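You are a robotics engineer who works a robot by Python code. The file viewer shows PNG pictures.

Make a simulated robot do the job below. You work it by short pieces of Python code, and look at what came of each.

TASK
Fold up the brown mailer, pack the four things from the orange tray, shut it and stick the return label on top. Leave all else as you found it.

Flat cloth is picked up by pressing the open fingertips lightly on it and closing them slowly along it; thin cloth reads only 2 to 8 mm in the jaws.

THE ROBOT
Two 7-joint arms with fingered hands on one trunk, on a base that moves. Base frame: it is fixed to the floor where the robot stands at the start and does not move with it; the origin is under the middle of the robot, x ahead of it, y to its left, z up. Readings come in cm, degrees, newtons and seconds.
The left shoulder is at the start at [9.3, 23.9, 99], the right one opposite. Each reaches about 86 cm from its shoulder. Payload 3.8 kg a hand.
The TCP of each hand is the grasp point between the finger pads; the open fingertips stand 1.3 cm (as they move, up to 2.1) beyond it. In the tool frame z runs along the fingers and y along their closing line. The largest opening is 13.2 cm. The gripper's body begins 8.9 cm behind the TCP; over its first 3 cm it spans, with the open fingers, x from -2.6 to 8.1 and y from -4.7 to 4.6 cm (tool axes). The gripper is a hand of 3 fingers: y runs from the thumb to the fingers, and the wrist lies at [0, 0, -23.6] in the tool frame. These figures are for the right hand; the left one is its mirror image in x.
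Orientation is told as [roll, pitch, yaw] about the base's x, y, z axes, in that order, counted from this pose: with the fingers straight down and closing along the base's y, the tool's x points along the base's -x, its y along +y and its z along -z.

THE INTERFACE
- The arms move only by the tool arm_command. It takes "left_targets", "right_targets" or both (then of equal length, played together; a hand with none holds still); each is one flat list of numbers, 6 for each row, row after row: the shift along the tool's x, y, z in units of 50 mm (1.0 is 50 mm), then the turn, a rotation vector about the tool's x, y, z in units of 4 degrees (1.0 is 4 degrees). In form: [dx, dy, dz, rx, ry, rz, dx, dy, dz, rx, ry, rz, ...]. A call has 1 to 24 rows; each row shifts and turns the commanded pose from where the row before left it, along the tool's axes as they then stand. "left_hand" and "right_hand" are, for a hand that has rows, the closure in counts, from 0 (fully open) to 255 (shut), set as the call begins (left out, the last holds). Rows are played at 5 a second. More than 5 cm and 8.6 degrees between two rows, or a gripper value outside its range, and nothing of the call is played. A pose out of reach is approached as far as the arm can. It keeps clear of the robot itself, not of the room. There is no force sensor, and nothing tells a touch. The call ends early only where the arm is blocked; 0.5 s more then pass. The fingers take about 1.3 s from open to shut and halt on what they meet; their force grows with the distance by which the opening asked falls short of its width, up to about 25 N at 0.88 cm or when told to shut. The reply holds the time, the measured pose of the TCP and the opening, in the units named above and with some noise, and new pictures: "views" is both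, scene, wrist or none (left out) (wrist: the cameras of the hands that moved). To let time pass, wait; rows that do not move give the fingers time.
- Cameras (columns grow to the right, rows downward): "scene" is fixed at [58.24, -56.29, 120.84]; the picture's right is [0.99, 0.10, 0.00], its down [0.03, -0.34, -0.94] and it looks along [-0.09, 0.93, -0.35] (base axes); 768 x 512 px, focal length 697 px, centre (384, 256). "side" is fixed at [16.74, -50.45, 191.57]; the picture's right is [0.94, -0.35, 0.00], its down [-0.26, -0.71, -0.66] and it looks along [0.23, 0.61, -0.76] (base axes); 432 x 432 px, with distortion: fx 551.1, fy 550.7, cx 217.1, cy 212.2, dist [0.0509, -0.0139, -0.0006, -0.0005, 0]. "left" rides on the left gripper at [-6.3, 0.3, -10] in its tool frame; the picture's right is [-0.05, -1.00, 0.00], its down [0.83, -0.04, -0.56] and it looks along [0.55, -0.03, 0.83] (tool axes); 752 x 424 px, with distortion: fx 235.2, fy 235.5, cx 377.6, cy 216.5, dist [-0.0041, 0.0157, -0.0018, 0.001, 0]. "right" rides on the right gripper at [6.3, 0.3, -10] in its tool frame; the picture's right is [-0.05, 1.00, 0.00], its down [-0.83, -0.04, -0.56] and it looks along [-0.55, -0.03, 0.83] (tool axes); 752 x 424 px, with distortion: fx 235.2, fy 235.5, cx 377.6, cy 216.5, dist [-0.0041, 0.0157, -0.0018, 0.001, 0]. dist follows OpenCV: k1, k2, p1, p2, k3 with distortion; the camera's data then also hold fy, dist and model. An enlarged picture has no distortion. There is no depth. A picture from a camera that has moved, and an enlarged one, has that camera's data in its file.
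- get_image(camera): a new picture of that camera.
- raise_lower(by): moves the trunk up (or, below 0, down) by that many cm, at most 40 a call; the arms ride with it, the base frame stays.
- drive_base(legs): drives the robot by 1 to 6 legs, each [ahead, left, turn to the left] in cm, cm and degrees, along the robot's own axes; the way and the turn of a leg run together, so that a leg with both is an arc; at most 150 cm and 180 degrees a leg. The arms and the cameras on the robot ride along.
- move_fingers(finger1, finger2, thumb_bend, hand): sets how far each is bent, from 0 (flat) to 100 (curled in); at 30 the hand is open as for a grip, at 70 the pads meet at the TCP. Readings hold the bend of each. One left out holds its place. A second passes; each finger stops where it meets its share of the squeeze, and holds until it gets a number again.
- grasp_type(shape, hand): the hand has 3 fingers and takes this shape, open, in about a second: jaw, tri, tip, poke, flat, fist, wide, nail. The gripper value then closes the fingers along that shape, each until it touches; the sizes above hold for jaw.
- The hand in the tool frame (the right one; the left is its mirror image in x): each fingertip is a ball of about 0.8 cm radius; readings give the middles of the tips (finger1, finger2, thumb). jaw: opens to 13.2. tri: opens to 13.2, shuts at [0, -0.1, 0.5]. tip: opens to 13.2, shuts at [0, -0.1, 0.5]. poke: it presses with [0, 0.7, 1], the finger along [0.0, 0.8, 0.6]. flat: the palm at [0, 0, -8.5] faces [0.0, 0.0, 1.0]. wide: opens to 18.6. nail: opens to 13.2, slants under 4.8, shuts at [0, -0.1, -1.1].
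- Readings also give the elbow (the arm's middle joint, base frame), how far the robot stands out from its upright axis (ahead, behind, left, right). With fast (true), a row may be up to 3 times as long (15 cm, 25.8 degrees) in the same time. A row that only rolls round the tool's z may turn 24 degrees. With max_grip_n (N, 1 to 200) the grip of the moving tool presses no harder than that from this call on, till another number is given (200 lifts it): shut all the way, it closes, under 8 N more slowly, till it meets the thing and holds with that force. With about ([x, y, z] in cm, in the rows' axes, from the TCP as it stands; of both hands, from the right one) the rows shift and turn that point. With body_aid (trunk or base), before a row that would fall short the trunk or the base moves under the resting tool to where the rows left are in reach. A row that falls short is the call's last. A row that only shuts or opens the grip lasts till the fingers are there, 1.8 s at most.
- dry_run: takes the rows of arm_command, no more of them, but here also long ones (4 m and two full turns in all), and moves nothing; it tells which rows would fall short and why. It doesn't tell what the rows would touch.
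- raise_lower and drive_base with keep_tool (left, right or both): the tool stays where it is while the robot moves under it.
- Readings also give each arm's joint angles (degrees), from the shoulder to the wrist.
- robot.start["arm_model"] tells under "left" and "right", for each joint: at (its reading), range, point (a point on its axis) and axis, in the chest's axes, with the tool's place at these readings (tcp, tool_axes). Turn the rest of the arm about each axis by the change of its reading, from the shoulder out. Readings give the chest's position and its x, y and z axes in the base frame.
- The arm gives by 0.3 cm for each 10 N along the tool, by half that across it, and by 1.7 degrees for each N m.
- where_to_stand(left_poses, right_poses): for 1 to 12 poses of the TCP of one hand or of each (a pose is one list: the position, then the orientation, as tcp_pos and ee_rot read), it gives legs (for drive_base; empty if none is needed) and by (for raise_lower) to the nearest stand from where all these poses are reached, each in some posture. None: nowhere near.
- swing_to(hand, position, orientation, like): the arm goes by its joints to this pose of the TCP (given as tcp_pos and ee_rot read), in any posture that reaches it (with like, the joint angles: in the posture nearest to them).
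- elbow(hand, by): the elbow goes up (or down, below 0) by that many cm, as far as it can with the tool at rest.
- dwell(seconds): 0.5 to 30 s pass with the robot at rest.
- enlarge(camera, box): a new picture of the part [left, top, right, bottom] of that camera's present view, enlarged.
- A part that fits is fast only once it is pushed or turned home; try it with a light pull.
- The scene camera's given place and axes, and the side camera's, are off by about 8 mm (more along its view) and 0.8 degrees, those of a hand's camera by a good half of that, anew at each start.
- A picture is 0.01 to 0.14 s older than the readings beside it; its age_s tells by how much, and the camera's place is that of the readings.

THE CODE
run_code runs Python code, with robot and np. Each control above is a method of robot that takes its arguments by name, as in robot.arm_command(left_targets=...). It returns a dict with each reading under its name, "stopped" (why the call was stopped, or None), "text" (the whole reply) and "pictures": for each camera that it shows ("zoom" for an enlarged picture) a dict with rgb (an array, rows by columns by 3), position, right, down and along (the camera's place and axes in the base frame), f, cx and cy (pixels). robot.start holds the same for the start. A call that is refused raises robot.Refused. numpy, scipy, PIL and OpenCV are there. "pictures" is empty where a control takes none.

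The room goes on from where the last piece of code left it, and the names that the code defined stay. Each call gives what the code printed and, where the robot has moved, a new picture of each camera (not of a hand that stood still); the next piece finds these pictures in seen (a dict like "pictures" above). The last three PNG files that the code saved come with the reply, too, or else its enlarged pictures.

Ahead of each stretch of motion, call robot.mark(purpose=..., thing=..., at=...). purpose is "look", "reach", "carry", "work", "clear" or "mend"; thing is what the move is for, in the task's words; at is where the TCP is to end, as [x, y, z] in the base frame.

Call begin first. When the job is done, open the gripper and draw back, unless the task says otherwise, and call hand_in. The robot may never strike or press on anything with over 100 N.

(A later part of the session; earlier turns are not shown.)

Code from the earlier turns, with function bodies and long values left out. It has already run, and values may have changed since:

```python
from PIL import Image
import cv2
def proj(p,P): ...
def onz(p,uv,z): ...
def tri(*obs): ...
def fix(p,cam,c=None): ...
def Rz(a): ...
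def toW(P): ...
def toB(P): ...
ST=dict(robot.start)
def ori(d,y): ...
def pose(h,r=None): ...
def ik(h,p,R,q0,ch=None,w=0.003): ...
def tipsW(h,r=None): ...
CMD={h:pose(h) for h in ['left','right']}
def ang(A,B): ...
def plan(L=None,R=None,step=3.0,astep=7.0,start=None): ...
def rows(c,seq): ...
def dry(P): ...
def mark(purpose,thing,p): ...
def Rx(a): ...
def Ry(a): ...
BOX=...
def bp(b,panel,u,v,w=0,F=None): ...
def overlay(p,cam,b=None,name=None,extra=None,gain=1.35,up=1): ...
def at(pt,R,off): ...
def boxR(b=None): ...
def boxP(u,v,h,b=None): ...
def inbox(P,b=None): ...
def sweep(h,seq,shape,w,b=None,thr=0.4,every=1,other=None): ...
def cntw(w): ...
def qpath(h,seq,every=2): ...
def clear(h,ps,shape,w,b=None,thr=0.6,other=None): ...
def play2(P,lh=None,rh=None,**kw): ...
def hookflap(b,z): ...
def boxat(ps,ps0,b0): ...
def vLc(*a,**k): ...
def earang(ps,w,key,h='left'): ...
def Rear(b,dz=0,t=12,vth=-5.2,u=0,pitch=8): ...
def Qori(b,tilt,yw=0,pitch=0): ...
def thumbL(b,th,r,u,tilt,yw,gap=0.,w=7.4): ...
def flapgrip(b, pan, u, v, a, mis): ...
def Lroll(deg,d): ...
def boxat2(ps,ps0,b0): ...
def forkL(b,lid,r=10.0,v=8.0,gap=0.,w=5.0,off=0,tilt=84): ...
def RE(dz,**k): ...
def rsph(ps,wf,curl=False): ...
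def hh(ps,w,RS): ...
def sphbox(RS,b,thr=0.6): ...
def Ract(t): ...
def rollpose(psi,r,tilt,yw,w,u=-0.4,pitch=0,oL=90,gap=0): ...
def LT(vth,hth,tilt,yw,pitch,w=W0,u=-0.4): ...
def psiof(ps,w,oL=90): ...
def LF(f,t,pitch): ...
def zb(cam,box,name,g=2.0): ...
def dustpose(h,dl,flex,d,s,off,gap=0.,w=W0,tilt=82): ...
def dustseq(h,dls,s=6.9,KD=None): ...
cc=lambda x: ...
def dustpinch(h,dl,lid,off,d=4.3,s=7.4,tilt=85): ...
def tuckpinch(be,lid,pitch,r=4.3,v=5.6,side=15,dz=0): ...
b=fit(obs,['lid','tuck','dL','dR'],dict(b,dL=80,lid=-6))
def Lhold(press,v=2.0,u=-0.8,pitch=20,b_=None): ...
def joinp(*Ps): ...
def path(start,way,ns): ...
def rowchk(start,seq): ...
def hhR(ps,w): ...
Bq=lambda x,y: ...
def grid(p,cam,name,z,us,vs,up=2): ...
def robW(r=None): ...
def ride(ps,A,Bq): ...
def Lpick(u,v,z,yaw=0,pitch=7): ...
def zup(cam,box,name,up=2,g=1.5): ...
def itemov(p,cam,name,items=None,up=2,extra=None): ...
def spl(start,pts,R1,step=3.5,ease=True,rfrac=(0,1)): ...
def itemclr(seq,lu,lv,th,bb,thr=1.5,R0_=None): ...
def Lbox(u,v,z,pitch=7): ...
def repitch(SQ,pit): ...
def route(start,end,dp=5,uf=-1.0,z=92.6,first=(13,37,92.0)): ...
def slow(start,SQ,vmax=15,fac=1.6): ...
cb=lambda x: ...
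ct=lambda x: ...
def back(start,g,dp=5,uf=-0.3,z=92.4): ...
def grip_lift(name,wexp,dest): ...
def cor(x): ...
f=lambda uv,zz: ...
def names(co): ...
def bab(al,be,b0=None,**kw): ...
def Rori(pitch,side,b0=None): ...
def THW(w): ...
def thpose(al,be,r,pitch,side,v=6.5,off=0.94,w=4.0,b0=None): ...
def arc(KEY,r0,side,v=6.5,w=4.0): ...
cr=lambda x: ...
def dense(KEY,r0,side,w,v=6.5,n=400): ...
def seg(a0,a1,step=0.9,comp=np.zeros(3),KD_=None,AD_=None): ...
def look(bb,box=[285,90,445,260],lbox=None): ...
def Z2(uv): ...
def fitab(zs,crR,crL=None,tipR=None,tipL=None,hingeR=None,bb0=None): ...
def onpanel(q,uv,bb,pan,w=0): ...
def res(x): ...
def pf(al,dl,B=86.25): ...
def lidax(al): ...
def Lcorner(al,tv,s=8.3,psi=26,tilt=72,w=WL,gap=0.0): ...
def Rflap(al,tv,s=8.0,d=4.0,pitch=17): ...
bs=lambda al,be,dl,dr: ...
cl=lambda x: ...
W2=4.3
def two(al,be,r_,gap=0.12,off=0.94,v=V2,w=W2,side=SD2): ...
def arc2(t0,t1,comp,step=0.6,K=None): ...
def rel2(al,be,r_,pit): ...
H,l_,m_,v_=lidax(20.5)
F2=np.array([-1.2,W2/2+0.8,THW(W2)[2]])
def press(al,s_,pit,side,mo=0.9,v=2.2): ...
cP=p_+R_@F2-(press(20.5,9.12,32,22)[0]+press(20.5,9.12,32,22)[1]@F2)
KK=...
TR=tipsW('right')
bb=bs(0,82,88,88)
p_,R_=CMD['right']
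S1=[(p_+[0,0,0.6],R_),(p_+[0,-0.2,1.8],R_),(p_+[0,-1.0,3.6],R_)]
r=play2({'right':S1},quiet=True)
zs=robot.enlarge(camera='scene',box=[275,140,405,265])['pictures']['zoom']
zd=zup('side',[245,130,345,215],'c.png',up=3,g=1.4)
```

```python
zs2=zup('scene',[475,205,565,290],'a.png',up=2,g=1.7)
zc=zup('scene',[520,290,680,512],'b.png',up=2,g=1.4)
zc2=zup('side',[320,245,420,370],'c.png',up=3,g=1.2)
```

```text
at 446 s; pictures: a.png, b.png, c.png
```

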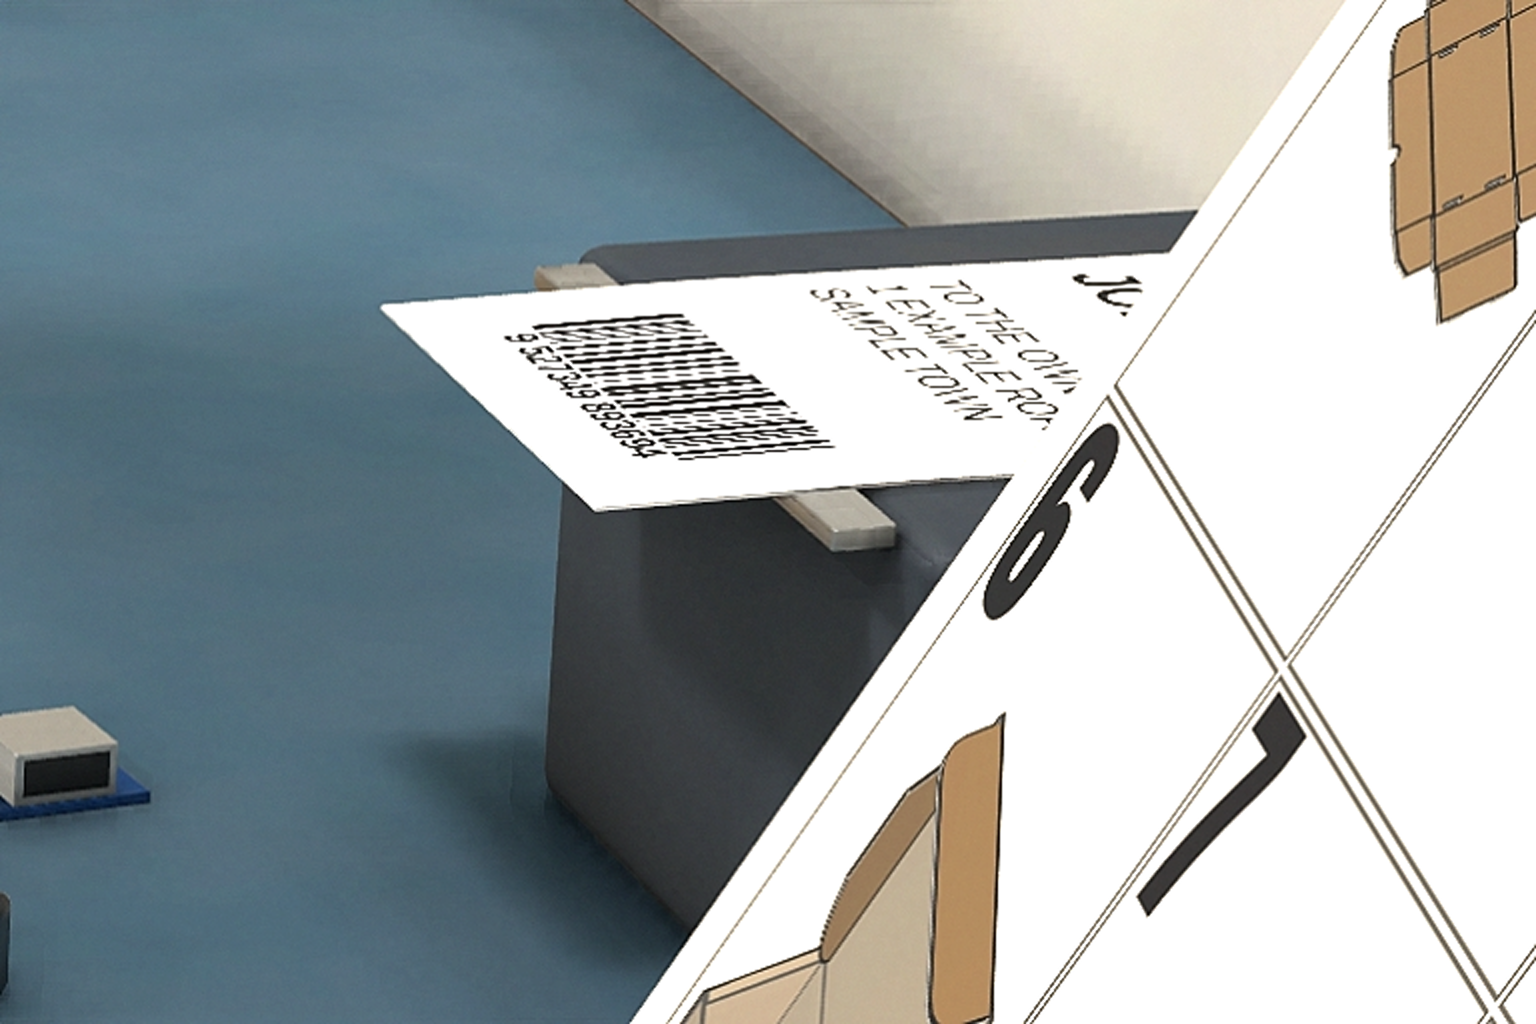

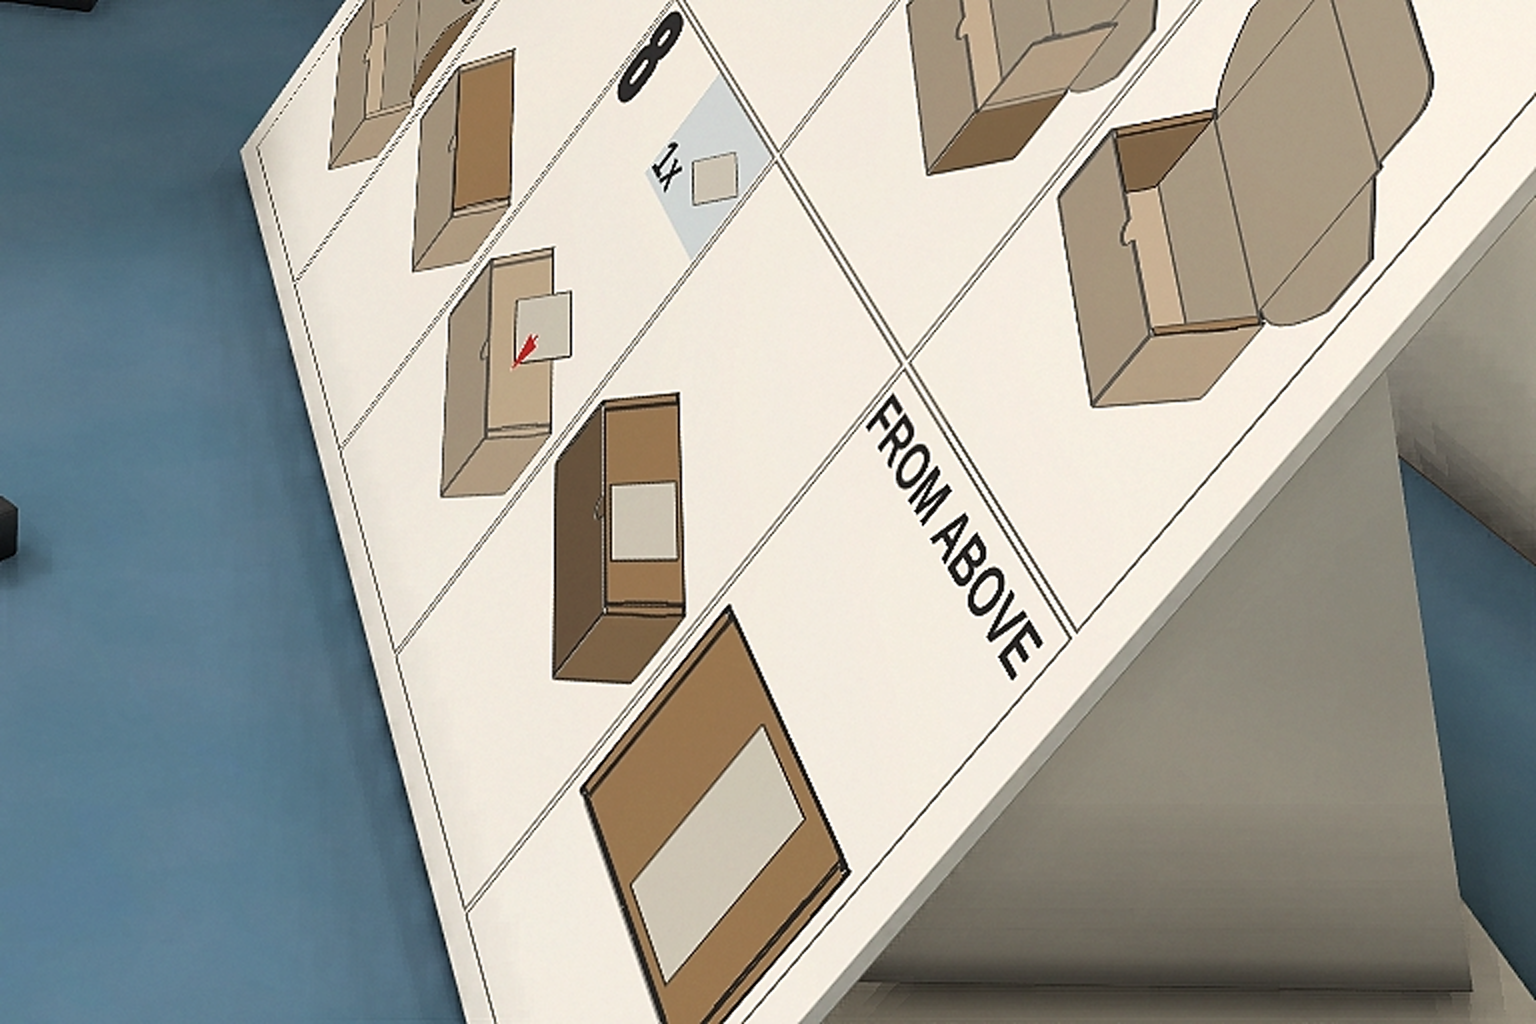

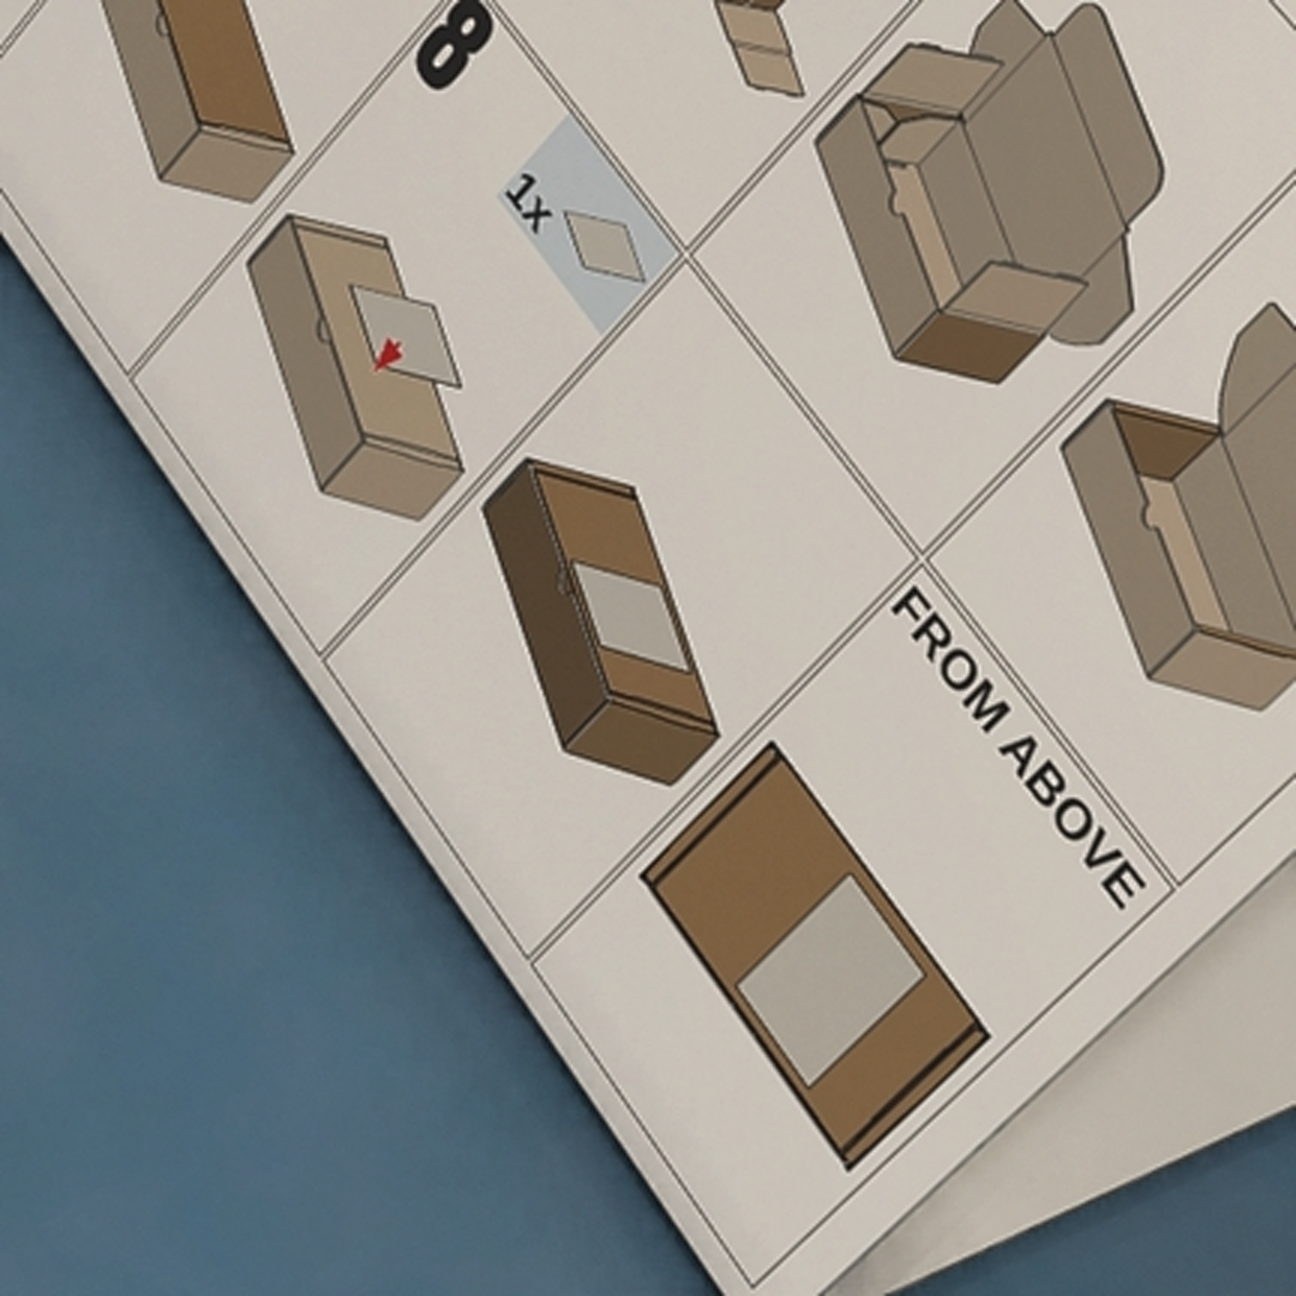

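```python
Hm=cv2.getPerspectiveTransform(np.float32([(774,743),(989,1036),(849,1168),(641,875)]),np.float32([(6.87,11.02),(6.87,-11.02),(-6.87,-11.02),(-6.87,11.02)]))
LC=cv2.perspectiveTransform(np.float32([[(850,873),(925,974),(808,1086),(737,985)]]),Hm)[0]; print(LC.round(2),LC.mean(0))
Z3=lambda uv:(np.array(uv,float)+.5)/3-.5
qd=fix(zd,'side'); q2=fix(zs2,'scene')
for nm,a,c in [('FL',(206,584),(381,305)),('FR',(451,801),(596,511)),('barL_front',(261,505),(535,267)),('barR_front',(581,782),(833,531)),('barR_back',(609,766),(896,526))]:
    X,e_=tri((qd,Z3(a)),(q2,Z2(c))); print(nm,toW(X).round(2),e_.round(2))
for zz in (89.45,89.55):
    print(zz,[toW(onz(qd,Z3(a),zz)).round(2).tolist() for a in [(206,584),(451,801),(874,563),(627,360)]])
print([toW(onz(qd,Z3(a),89.4)).round(2).tolist() for a in [(270,465),(645,790),(1033,577),(655,266)]])
zl=zup('left',[60,0,300,80],'a.png',up=2,g=1.5)
print(robW(), ST['right_joint angles'])
```

```text
[[ 5.74  1.91]
 [ 5.8  -5.7 ]
 [-5.84 -5.71]
 [-5.78  1.81]] [-0.02 -1.92]
FL [ 21.95 -22.98  89.52] [0.01 0.01]
FR [ 22.1  -30.59  89.47] [0.04 0.04]
barL_front [ 24.34 -21.8   89.51] [0.02 0.02]
barR_front [ 24.56 -31.66  89.46] [0.05 0.05]
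barR_back [ 25.31 -31.65  89.47] [0.04 0.04]
89.45 [[22.01, -22.93, 89.45], [22.16, -30.56, 89.45], [33.62, -30.31, 89.45], [33.49, -22.72, 89.45]]
89.55 [[21.94, -23.0, 89.55], [22.09, -30.63, 89.55], [33.54, -30.38, 89.55], [33.41, -22.8, 89.55]]
[[25.34, -20.88, 89.4], [25.56, -32.52, 89.4], [36.06, -32.46, 89.4], [35.95, -20.77, 89.4]]
(np.float64(-41.11477942677758), np.float64(-3.889414681014557), np.float64(-14.506644871929629)) [103.7, 9.3, -60.7, 85.6, 82.6, -96.2, 82.8]
at 446 s; pictures: a.png
```

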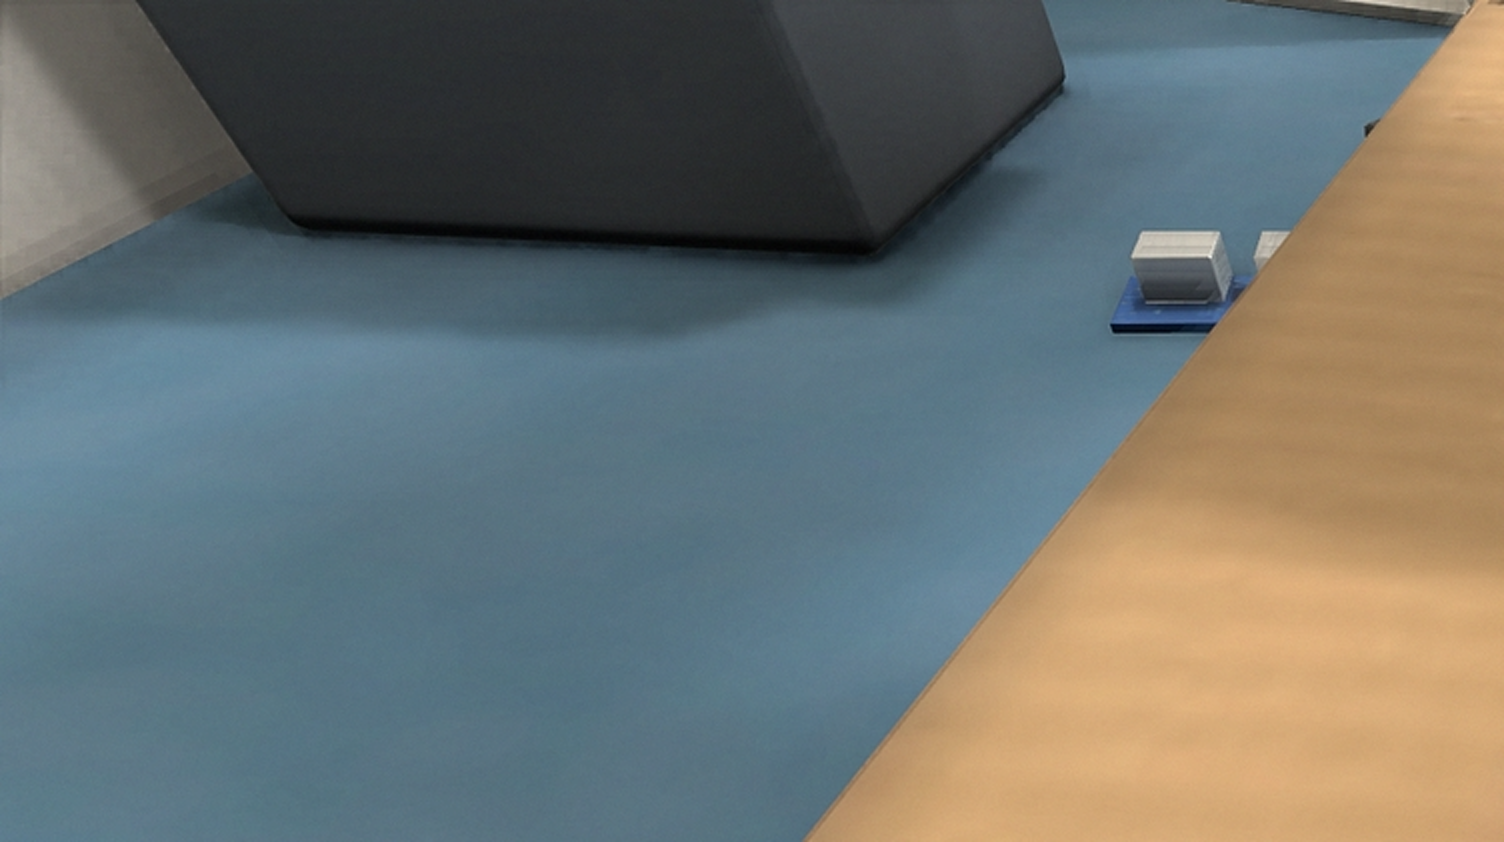

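```python
b.update(lid=180+1.3-b['B'],tuck=82,dL=88,dR=88); BOX.update(b)
LAB=np.array([22.03,-26.78,89.5]); LYAW=1.15; LL,LW=11.47,7.6; PIN=np.array([0,-0.05,0.45]); DEP=1.15
def Rlab(yawl,gam,yw): return Rz(yawl)@Ry(gam)@Rz(yw)@ori([1,0,0],[0,0,1])
def pick(yw,gam=8,back_=0): 
    R=Rlab(LYAW,gam,yw); return at(LAB+Rz(LYAW)@[DEP-back_,0,0],R,PIN)
def place(yw,gam,far=6.1,v=-1.9,dz=0):
    Rl=boxR(b)@Ry(gam); Pf=boxP(far,v,6.83+dz); return at(Pf-Rl@[LL-DEP,0,0],Rlab(b['yaw'],gam,yw),PIN)
for yw in (0,20,35):
    ps=pick(yw); q,e_,el=ik('right',*ps,[50,40,-20,90,60,-20,0]); print('yw',yw,'pick',q.round(0),round(e_,2),el.round(0),clear('right',ps,'wide',2.4,b,1.5))
    for gam in (17,22):
        ps=place(yw,gam); q2_,e_,el=ik('right',*ps,q); print('   place',gam,(ps[0]-23.6*ps[1][:,2]).round(0),q2_.round(0),round(e_,2),el.round(0),clear('right',ps,'wide',0,b,1.2),clear('right',ps,'wide',1.2,b,1.2))
    r=robot.dry_run(right_targets=rows(CMD['right'],[(np.array([8,-24,97.]),pick(yw)[1]),pick(yw),(np.array([12,-22,95.]),place(yw,20)[1]),place(yw,20)])); print('   ',r['text'][:420])
```

```text
yw 0 pick [ 39.  -1.  -6.  95.  -2. -32.   2.] 0.0 [-29. -28.  84.] {'block': ('th_p', 1.41), 'disp': ('th_tip', 0.69), 'label': ('th_tip', 0.94)}
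   place 17 [-24.   0.  99.] [  9. -18. -60. 117. -62. -63.  32.] 0.0 [-44. -15.  84.] {'F': ('th_m', -0.06), 'lid': ('th_d', 0.27), 'tuck': ('th_d', 0.28)} {'F': ('th_m', -0.43), 'lid': ('th_d', -0.21), 'tuck': ('th_d', -0.21)}
   place 22 [-23.   0. 102.] [ 12. -21. -59. 118. -57. -72.  27.] 0.0 [-42. -14.  84.] {'F': ('th_m', 1.08)} {'F': ('th_m', 0.71), 'lid': ('th_d', 0.84), 'tuck': ('th_d', 0.84)}
    right hand would fall short: row 4 (row 4: the arm would meet the robot's body; short by 8.4 cm and 0.0 degrees; the last pose is in reach with the trunk moved by -20.0 cm; with body_aid the robot looks for a place from which the rows are in reach)
right fingertips at the last pose, as now bent (base frame): [[38.2, 61.5, 95.3], [38.7, 59.1, 95.3], [36.3, 59.8, 89.7]]
yw 20 pick [ 45.  28. -22.  90.  42. -21.  -4.] 0.0 [-28. -43.  88.] {'disp': ('th_tip', 0.7), 'label': ('th_tip', 0.94)}
   place 17 [-23.  -8.  99.] [  7. -12. -49. 128. -25. -54.   9.] 0.0 [-45. -18.  82.] {'F': ('th_m', -0.1), 'lid': ('th_d', 0.24), 'tuck': ('th_d', 0.26)} {'F': ('th_m', -0.48), 'lid': ('th_d', -0.24), 'tuck': ('th_d', -0.24)}
   place 22 [-22.  -8. 101.] [ 16. -11. -49. 130. -24. -67.  15.] 0.0 [-41. -20.  82.] {'F': ('th_m', 0.98)} {'F': ('th_m', 0.66), 'lid': ('th_d', 0.8), 'tuck': ('th_d', 0.81)}
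    right hand would fall short: row 4 (row 4: the arm would meet the robot's body; short by 1.8 cm and 0.0 degrees; the last pose is in reach with the trunk moved by -15.0 cm; with body_aid the robot looks for a place from which the rows are in reach)
right fingertips at the last pose, as now bent (base frame): [[37.8, 61.3, 95.5], [39.0, 59.3, 95.2], [36.3, 59.8, 89.7]]
yw 35 pick [ 48.  26. -13.  78.  91. -35. -55.] 0.0 [-26. -43.  89.] {'disp': ('th_tip', 0.71), 'label': ('th_tip', 0.94)}
   place 17 [-20. -14.  98.] [  3. -18. -35. 130.  10. -57. -23.] 0.0 [-46. -16.  83.] {'F': ('th_m', -0.34), 'lid': ('th_d', 0.19), 'tuck': ('th_m', 0.19)} {'F': ('th_m', -0.5), 'lid': ('th_d', -0.29), 'tuck': ('th_d', -0.27)}
   place 22 [-19. -14. 100.] [  9. -18. -35. 131.   6. -66. -13.] 0.0 [-43. -16.  83.] {'F': ('th_m', 0.66)} {'F': ('th_m', 0.51), 'lid': ('th_d', 0.74), 'tuck': ('th_d', 0.76)}
    every row is in reach
right fingertips at the last pose, as now bent (base frame): [[37.6, 61.1, 95.6], [39.3, 59.5, 95.1], [36.4, 59.8, 89.7]]
at 446 s; pictures: scene, side
```

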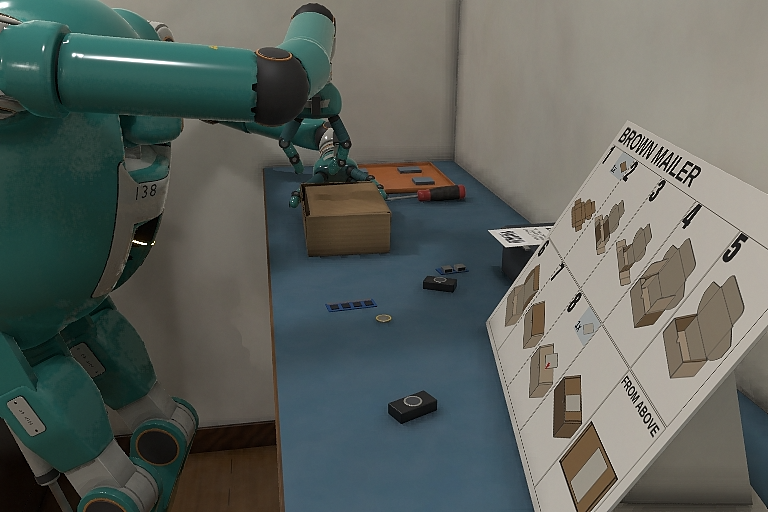

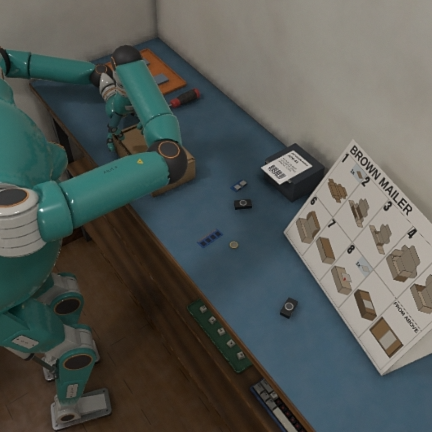

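```python
PK=pick(0,8); PP=pick(0,8,3.4); st=CMD['right']
SQ=spl(st,[(0.8,-3,96.2),(5,-14,96.8),(11,-23.5,94.2),PP[0]+[-3.2,0.1,1.0],PP[0]],PP[1],step=3.3,rfrac=(0.03,0.85))
o=qpath('right',SQ,1)
for (p,R),x in zip(SQ,o): print(p.round(1),R[:,2].round(2),x[0],x[2],x[3],clear('right',(p,R),'wide',3.0,b,2.5,('left',*pose('left'),'wide',15)))
print(rowchk(st,SQ)); r=dry({'right':SQ+[PK]})
```

```text
right q min [ 74.  12. -81.  88. -25. -97.  83.] max [103.  55. -60. 133.  83. -59. 105.] err 0.0 elbow z min 103.0 v ext 53.0
[-0.7  2.4 94.6] [ 0.01  0.12 -0.99] [103.  12. -60.  88.  83. -97.  83.] [ -9. -29. 111.] [ -1.  -0. 118.] {}
[-0.  -0.3 95.6] [ 0.13  0.11 -0.98] [103.  17. -61.  97.  78. -97.  85.] [ -9. -32. 112.] [ -3.  -3. 119.] {}
[ 0.8 -3.  96.2] [ 0.26  0.1  -0.96] [102.  22. -61. 105.  73. -96.  87.] [ -9. -34. 112.] [ -5.  -5. 119.] {}
[ 1.7 -5.8 96.4] [ 0.37  0.09 -0.92] [101.  27. -62. 112.  67. -96.  89.] [-10. -37. 112.] [ -7.  -8. 118.] {}
[ 2.7 -8.6 96.6] [ 0.49  0.08 -0.87] [100.  32. -64. 119.  60. -95.  90.] [-11. -40. 112.] [ -9. -10. 117.] {}
[  3.8 -11.3  96.8] [ 0.59  0.07 -0.8 ] [ 98.  37. -65. 124.  53. -93.  90.] [-12. -43. 112.] [-10. -13. 116.] {}
[  5.  -14.   96.8] [ 0.69  0.06 -0.73] [ 96.  42. -68. 129.  44. -91.  90.] [-13. -45. 112.] [-11. -15. 114.] {}
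[  6.3 -16.6  96.6] [ 0.77  0.05 -0.64] [ 93.  46. -70. 132.  33. -88.  90.] [-15. -48. 111.] [-12. -18. 112.] {}
[  7.7 -19.1  96. ] [ 0.84  0.04 -0.54] [ 89.  50. -73. 133.  21. -84.  90.] [-17. -50. 110.] [-12. -20. 109.] {}
[  9.2 -21.5  95.2] [ 0.9   0.04 -0.43] [ 84.  53. -76. 132.   9. -80.  91.] [-19. -51. 108.] [-12. -22. 105.] {}
[ 11.1 -23.6  94.2] [ 0.95  0.03 -0.31] [ 80.  55. -78. 128.  -5. -74.  94.] [-20. -52. 107.] [-11. -24. 102.] {}
[ 13.  -25.3  92.8] [ 0.98  0.02 -0.19] [ 76.  54. -80. 122. -18. -70.  99.] [-21. -53. 105.] [-10. -26.  97.] {}
[ 15.1 -26.5  91.2] [ 0.99  0.02 -0.14] [ 74.  53. -81. 116. -25. -65. 103.] [-22. -52. 103.] [ -8. -27.  94.] {'block': ('th_m', 2.43)}
[ 17.8 -26.8  90. ] [ 0.99  0.02 -0.14] [ 75.  51. -81. 109. -25. -61. 104.] [-21. -51. 103.] [ -6. -27.  93.] {'block': ('th_m', 0.96)}
[ 19.3 -26.8  89.6] [ 0.99  0.02 -0.14] [ 75.  49. -80. 105. -25. -59. 105.] [-20. -51. 103.] [ -4. -27.  93.] {'table': ('th_m', 2.31), 'block': ('th_m', 0.2), 'label': ('f2_tip', 1.97)}
(np.float64(2.9), np.float64(7.1))
every row is in reach
right fingertips at the last pose, as now bent (base frame): [[67.2, 42.0, 92.5], [67.8, 39.7, 92.5], [66.6, 40.6, 86.6]]
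at 446 s; pictures: scene, side
```

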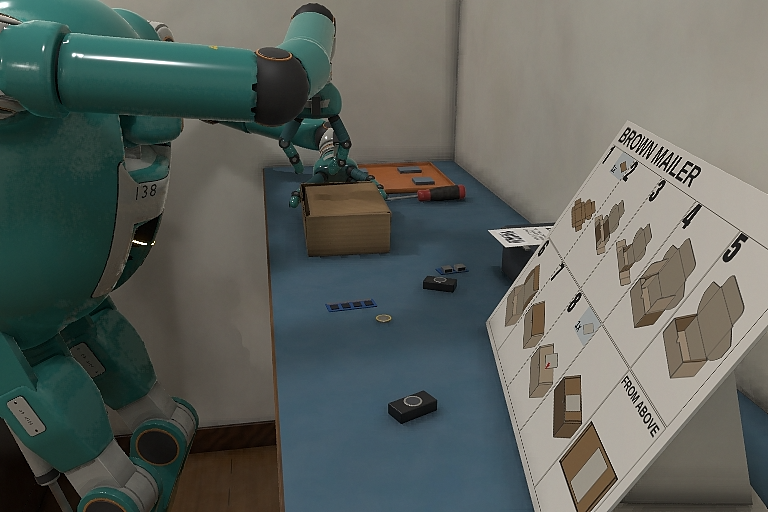

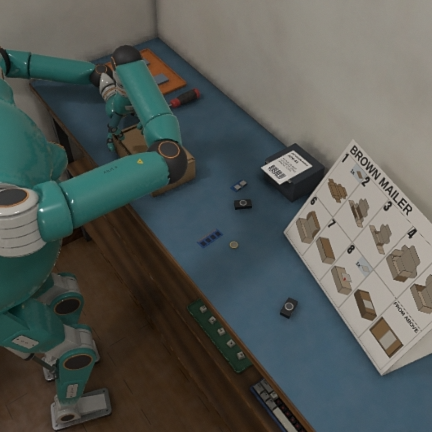

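```python
PK=pick(0,12); cR=np.array([0.1,0.05,0.0]); PP=(PK[0]-PK[1][:,2]*3.4+cR,PK[1])
SQ=spl(st,[(0.8,-3,96.2),(5,-14,96.8),(11,-23.5,94.4),PP[0]-PK[1][:,2]*3.2+[0,0.1,0.5],PP[0]],PP[1],step=3.3,rfrac=(0.03,0.85))
sweep('right',SQ+[PK],'wide',2.6,b,1.8); r=dry({'right':SQ+[PK]}); assert 'every row is in reach' in r['text']
mark('reach','return label',PK[0])
r=play2({'right':SQ},rh=cntw(2.6)); TR=tipsW('right'); print(TR.round(2).tolist())
LABC=np.array([LAB+Rz(LYAW)@[x,y,0] for x,y in ((0,LW/2),(0,-LW/2),(LL,-LW/2),(LL,LW/2))])
def ovl(p,cam,name,pts,up=2,g=1.6,lines=None):
    q=fix(p,cam); im=cv2.resize(np.clip(np.asarray(p['rgb'])*g,0,255).astype(np.uint8),None,fx=up,fy=up,interpolation=cv2.INTER_CUBIC)
    for uv in (proj(q,toB(np.atleast_2d(pts)))+.5)*up-.5:
        if abs(uv).max()<4000: cv2.drawMarker(im,(int(round(uv[0])),int(round(uv[1]))),(255,0,0),cv2.MARKER_CROSS,15,1)
    Image.fromarray(im).save(name)
zr=robot.enlarge(camera='right',box=[250,100,520,330])['pictures']['zoom']; ovl(zr,'right','a.png',np.r_[LABC,TR])
zs=robot.enlarge(camera='scene',box=[420,185,560,290])['pictures']['zoom']; ovl(zs,'scene','b.png',np.r_[LABC,TR])
```

```text
right 14 {'block': ('th_m', 1.28), 'label': ('th_tip', 1.73)}
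   right 15 {'block': ('th_m', 1.57), 'disp': ('th_tip', 0.85), 'label': ('th_tip', 1.03)}
every row is in reach
right fingertips at the last pose, as now bent (base frame): [[67.4, 42.1, 92.4], [68.0, 39.7, 92.4], [66.4, 40.5, 86.6]]
left p [ 3.5   9.8  85.38] z [-0.03 -0.94 -0.34] y [ 1.   -0.04  0.  ] w 14.62 q [ 10.  68.  -8. 105. 136. -56.   2.] elb [-21.  46. 100.]
right p [ 19.35 -27.15  90.34] z [ 0.98  0.02 -0.21] y [0.21 0.01 0.98] w 2.54 q [ 77.  51. -78. 107. -17. -58.  99.] elb [-20. -51. 104.]
 err right [-0.18 -0.36 -0.01] 0.5
[[20.31, -25.89, 92.25], [20.3, -28.39, 92.3], [19.32, -27.13, 88.1]]
at 450 s; pictures: scene, right, side, a.png, b.png
```

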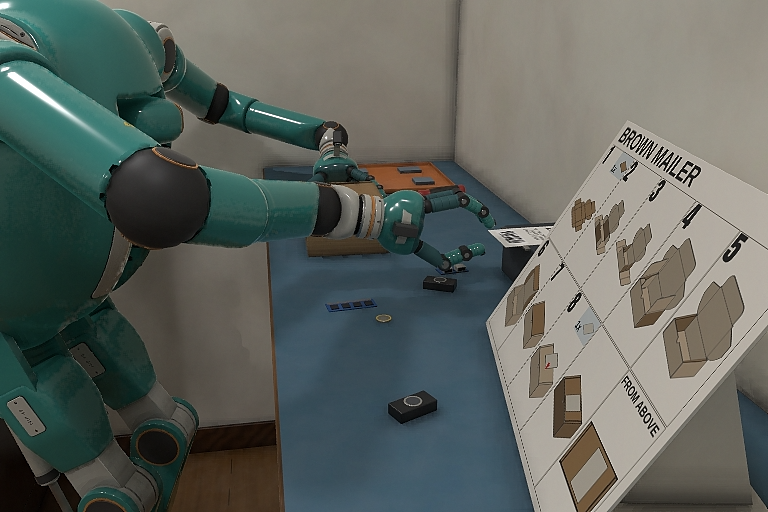

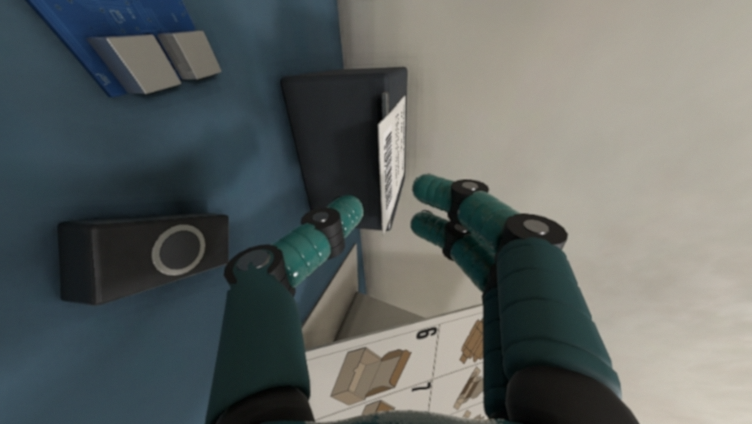

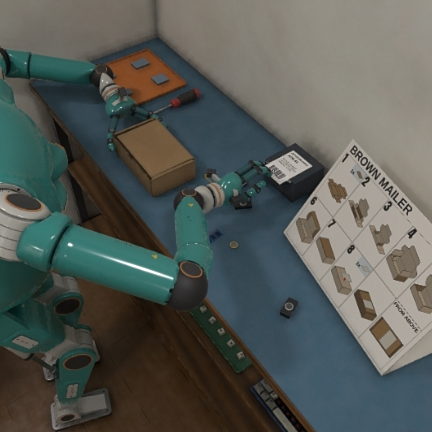

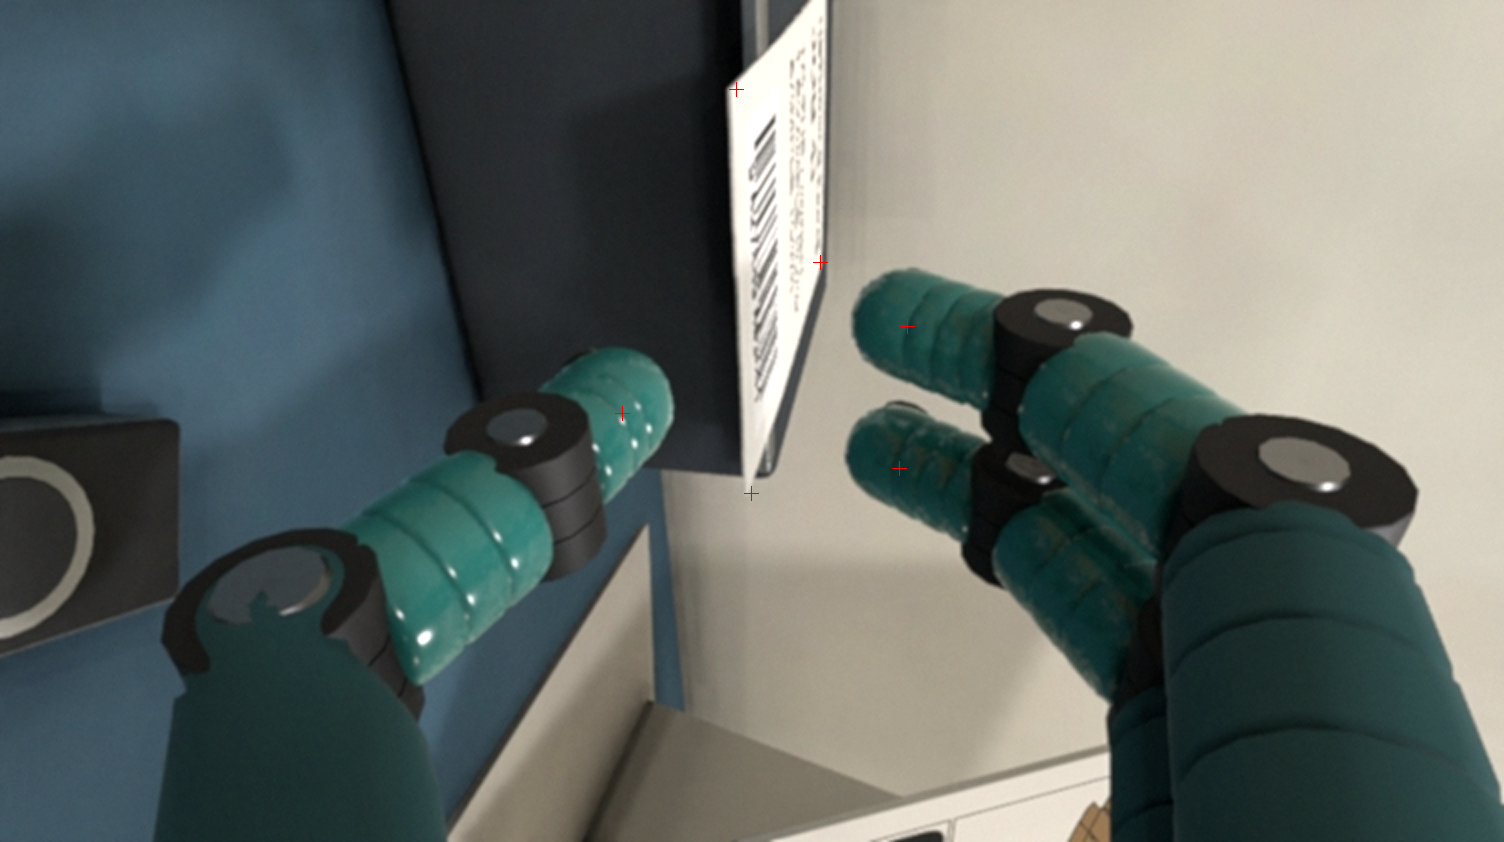

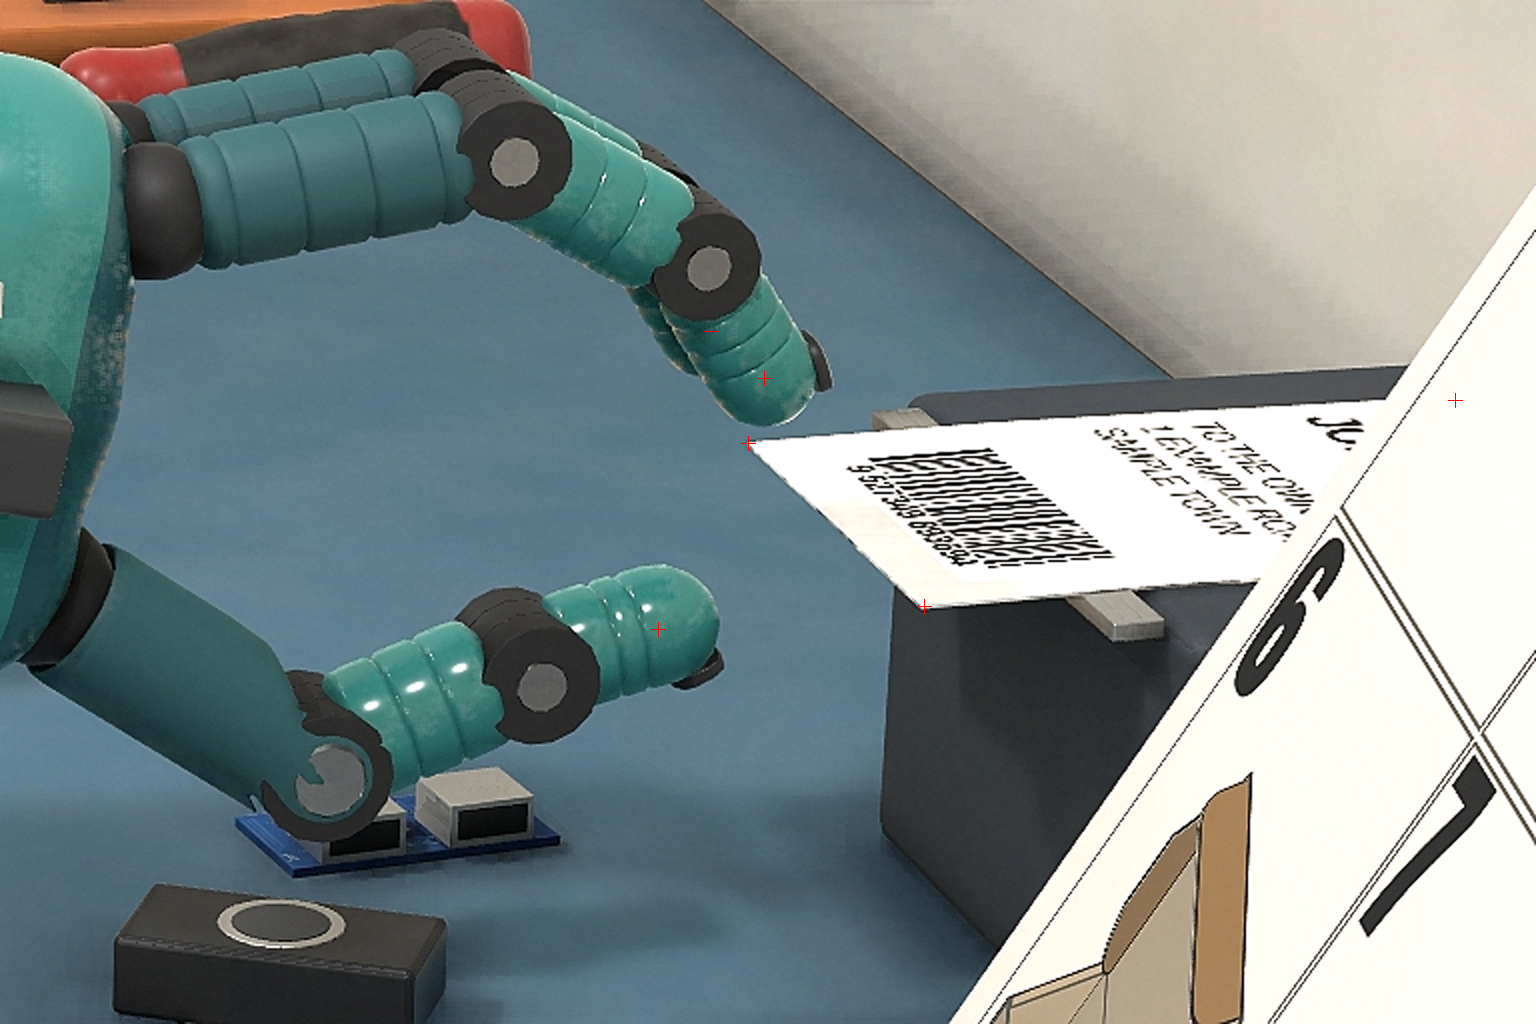

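```python
cR=np.array([0.2,0.33,-0.08]); G=(PK[0]+cR,PK[1])
P=plan(None,[G],step=1.2)
mark('reach','return label',G[0])
r=play2(P,quiet=True); TR=tipsW('right'); print(TR.round(2).tolist())
r=play2({'right':[G]},rh=255); TR=tipsW('right'); print(TR.round(2).tolist())
zr=robot.enlarge(camera='right',box=[250,100,520,330])['pictures']['zoom']; ovl(zr,'right','a.png',np.r_[LABC,TR])
zs=robot.enlarge(camera='scene',box=[440,185,580,290])['pictures']['zoom']; ovl(zs,'scene','b.png',np.r_[LABC,TR])
zd=robot.enlarge(camera='side',box=[235,130,335,215])['pictures']['zoom']; ovl(zd,'side','c.png',LABC,up=3,g=1.3)
```

```text
[[23.79, -25.33, 91.66], [23.79, -27.83, 91.71], [22.81, -26.56, 87.51]]
left p [ 3.5   9.8  85.36] z [-0.04 -0.94 -0.34] y [ 1.   -0.04  0.  ] w 14.64 q [ 10.  68.  -8. 105. 136. -56.   2.] elb [-21.  46. 100.]
right p [ 22.93 -26.64  89.85] z [ 0.98  0.02 -0.21] y [0.21 0.01 0.98] w 0.0 q [ 78.  46. -77.  98. -16. -54.  99.] elb [-18. -49. 103.]
 err right [-0.02 -0.2   0.29] 0.3
[[23.57, -25.4, 90.4], [23.6, -27.87, 90.47], [23.17, -26.65, 89.18]]
at 452 s; pictures: scene, right, side, a.png, b.png, c.png
```

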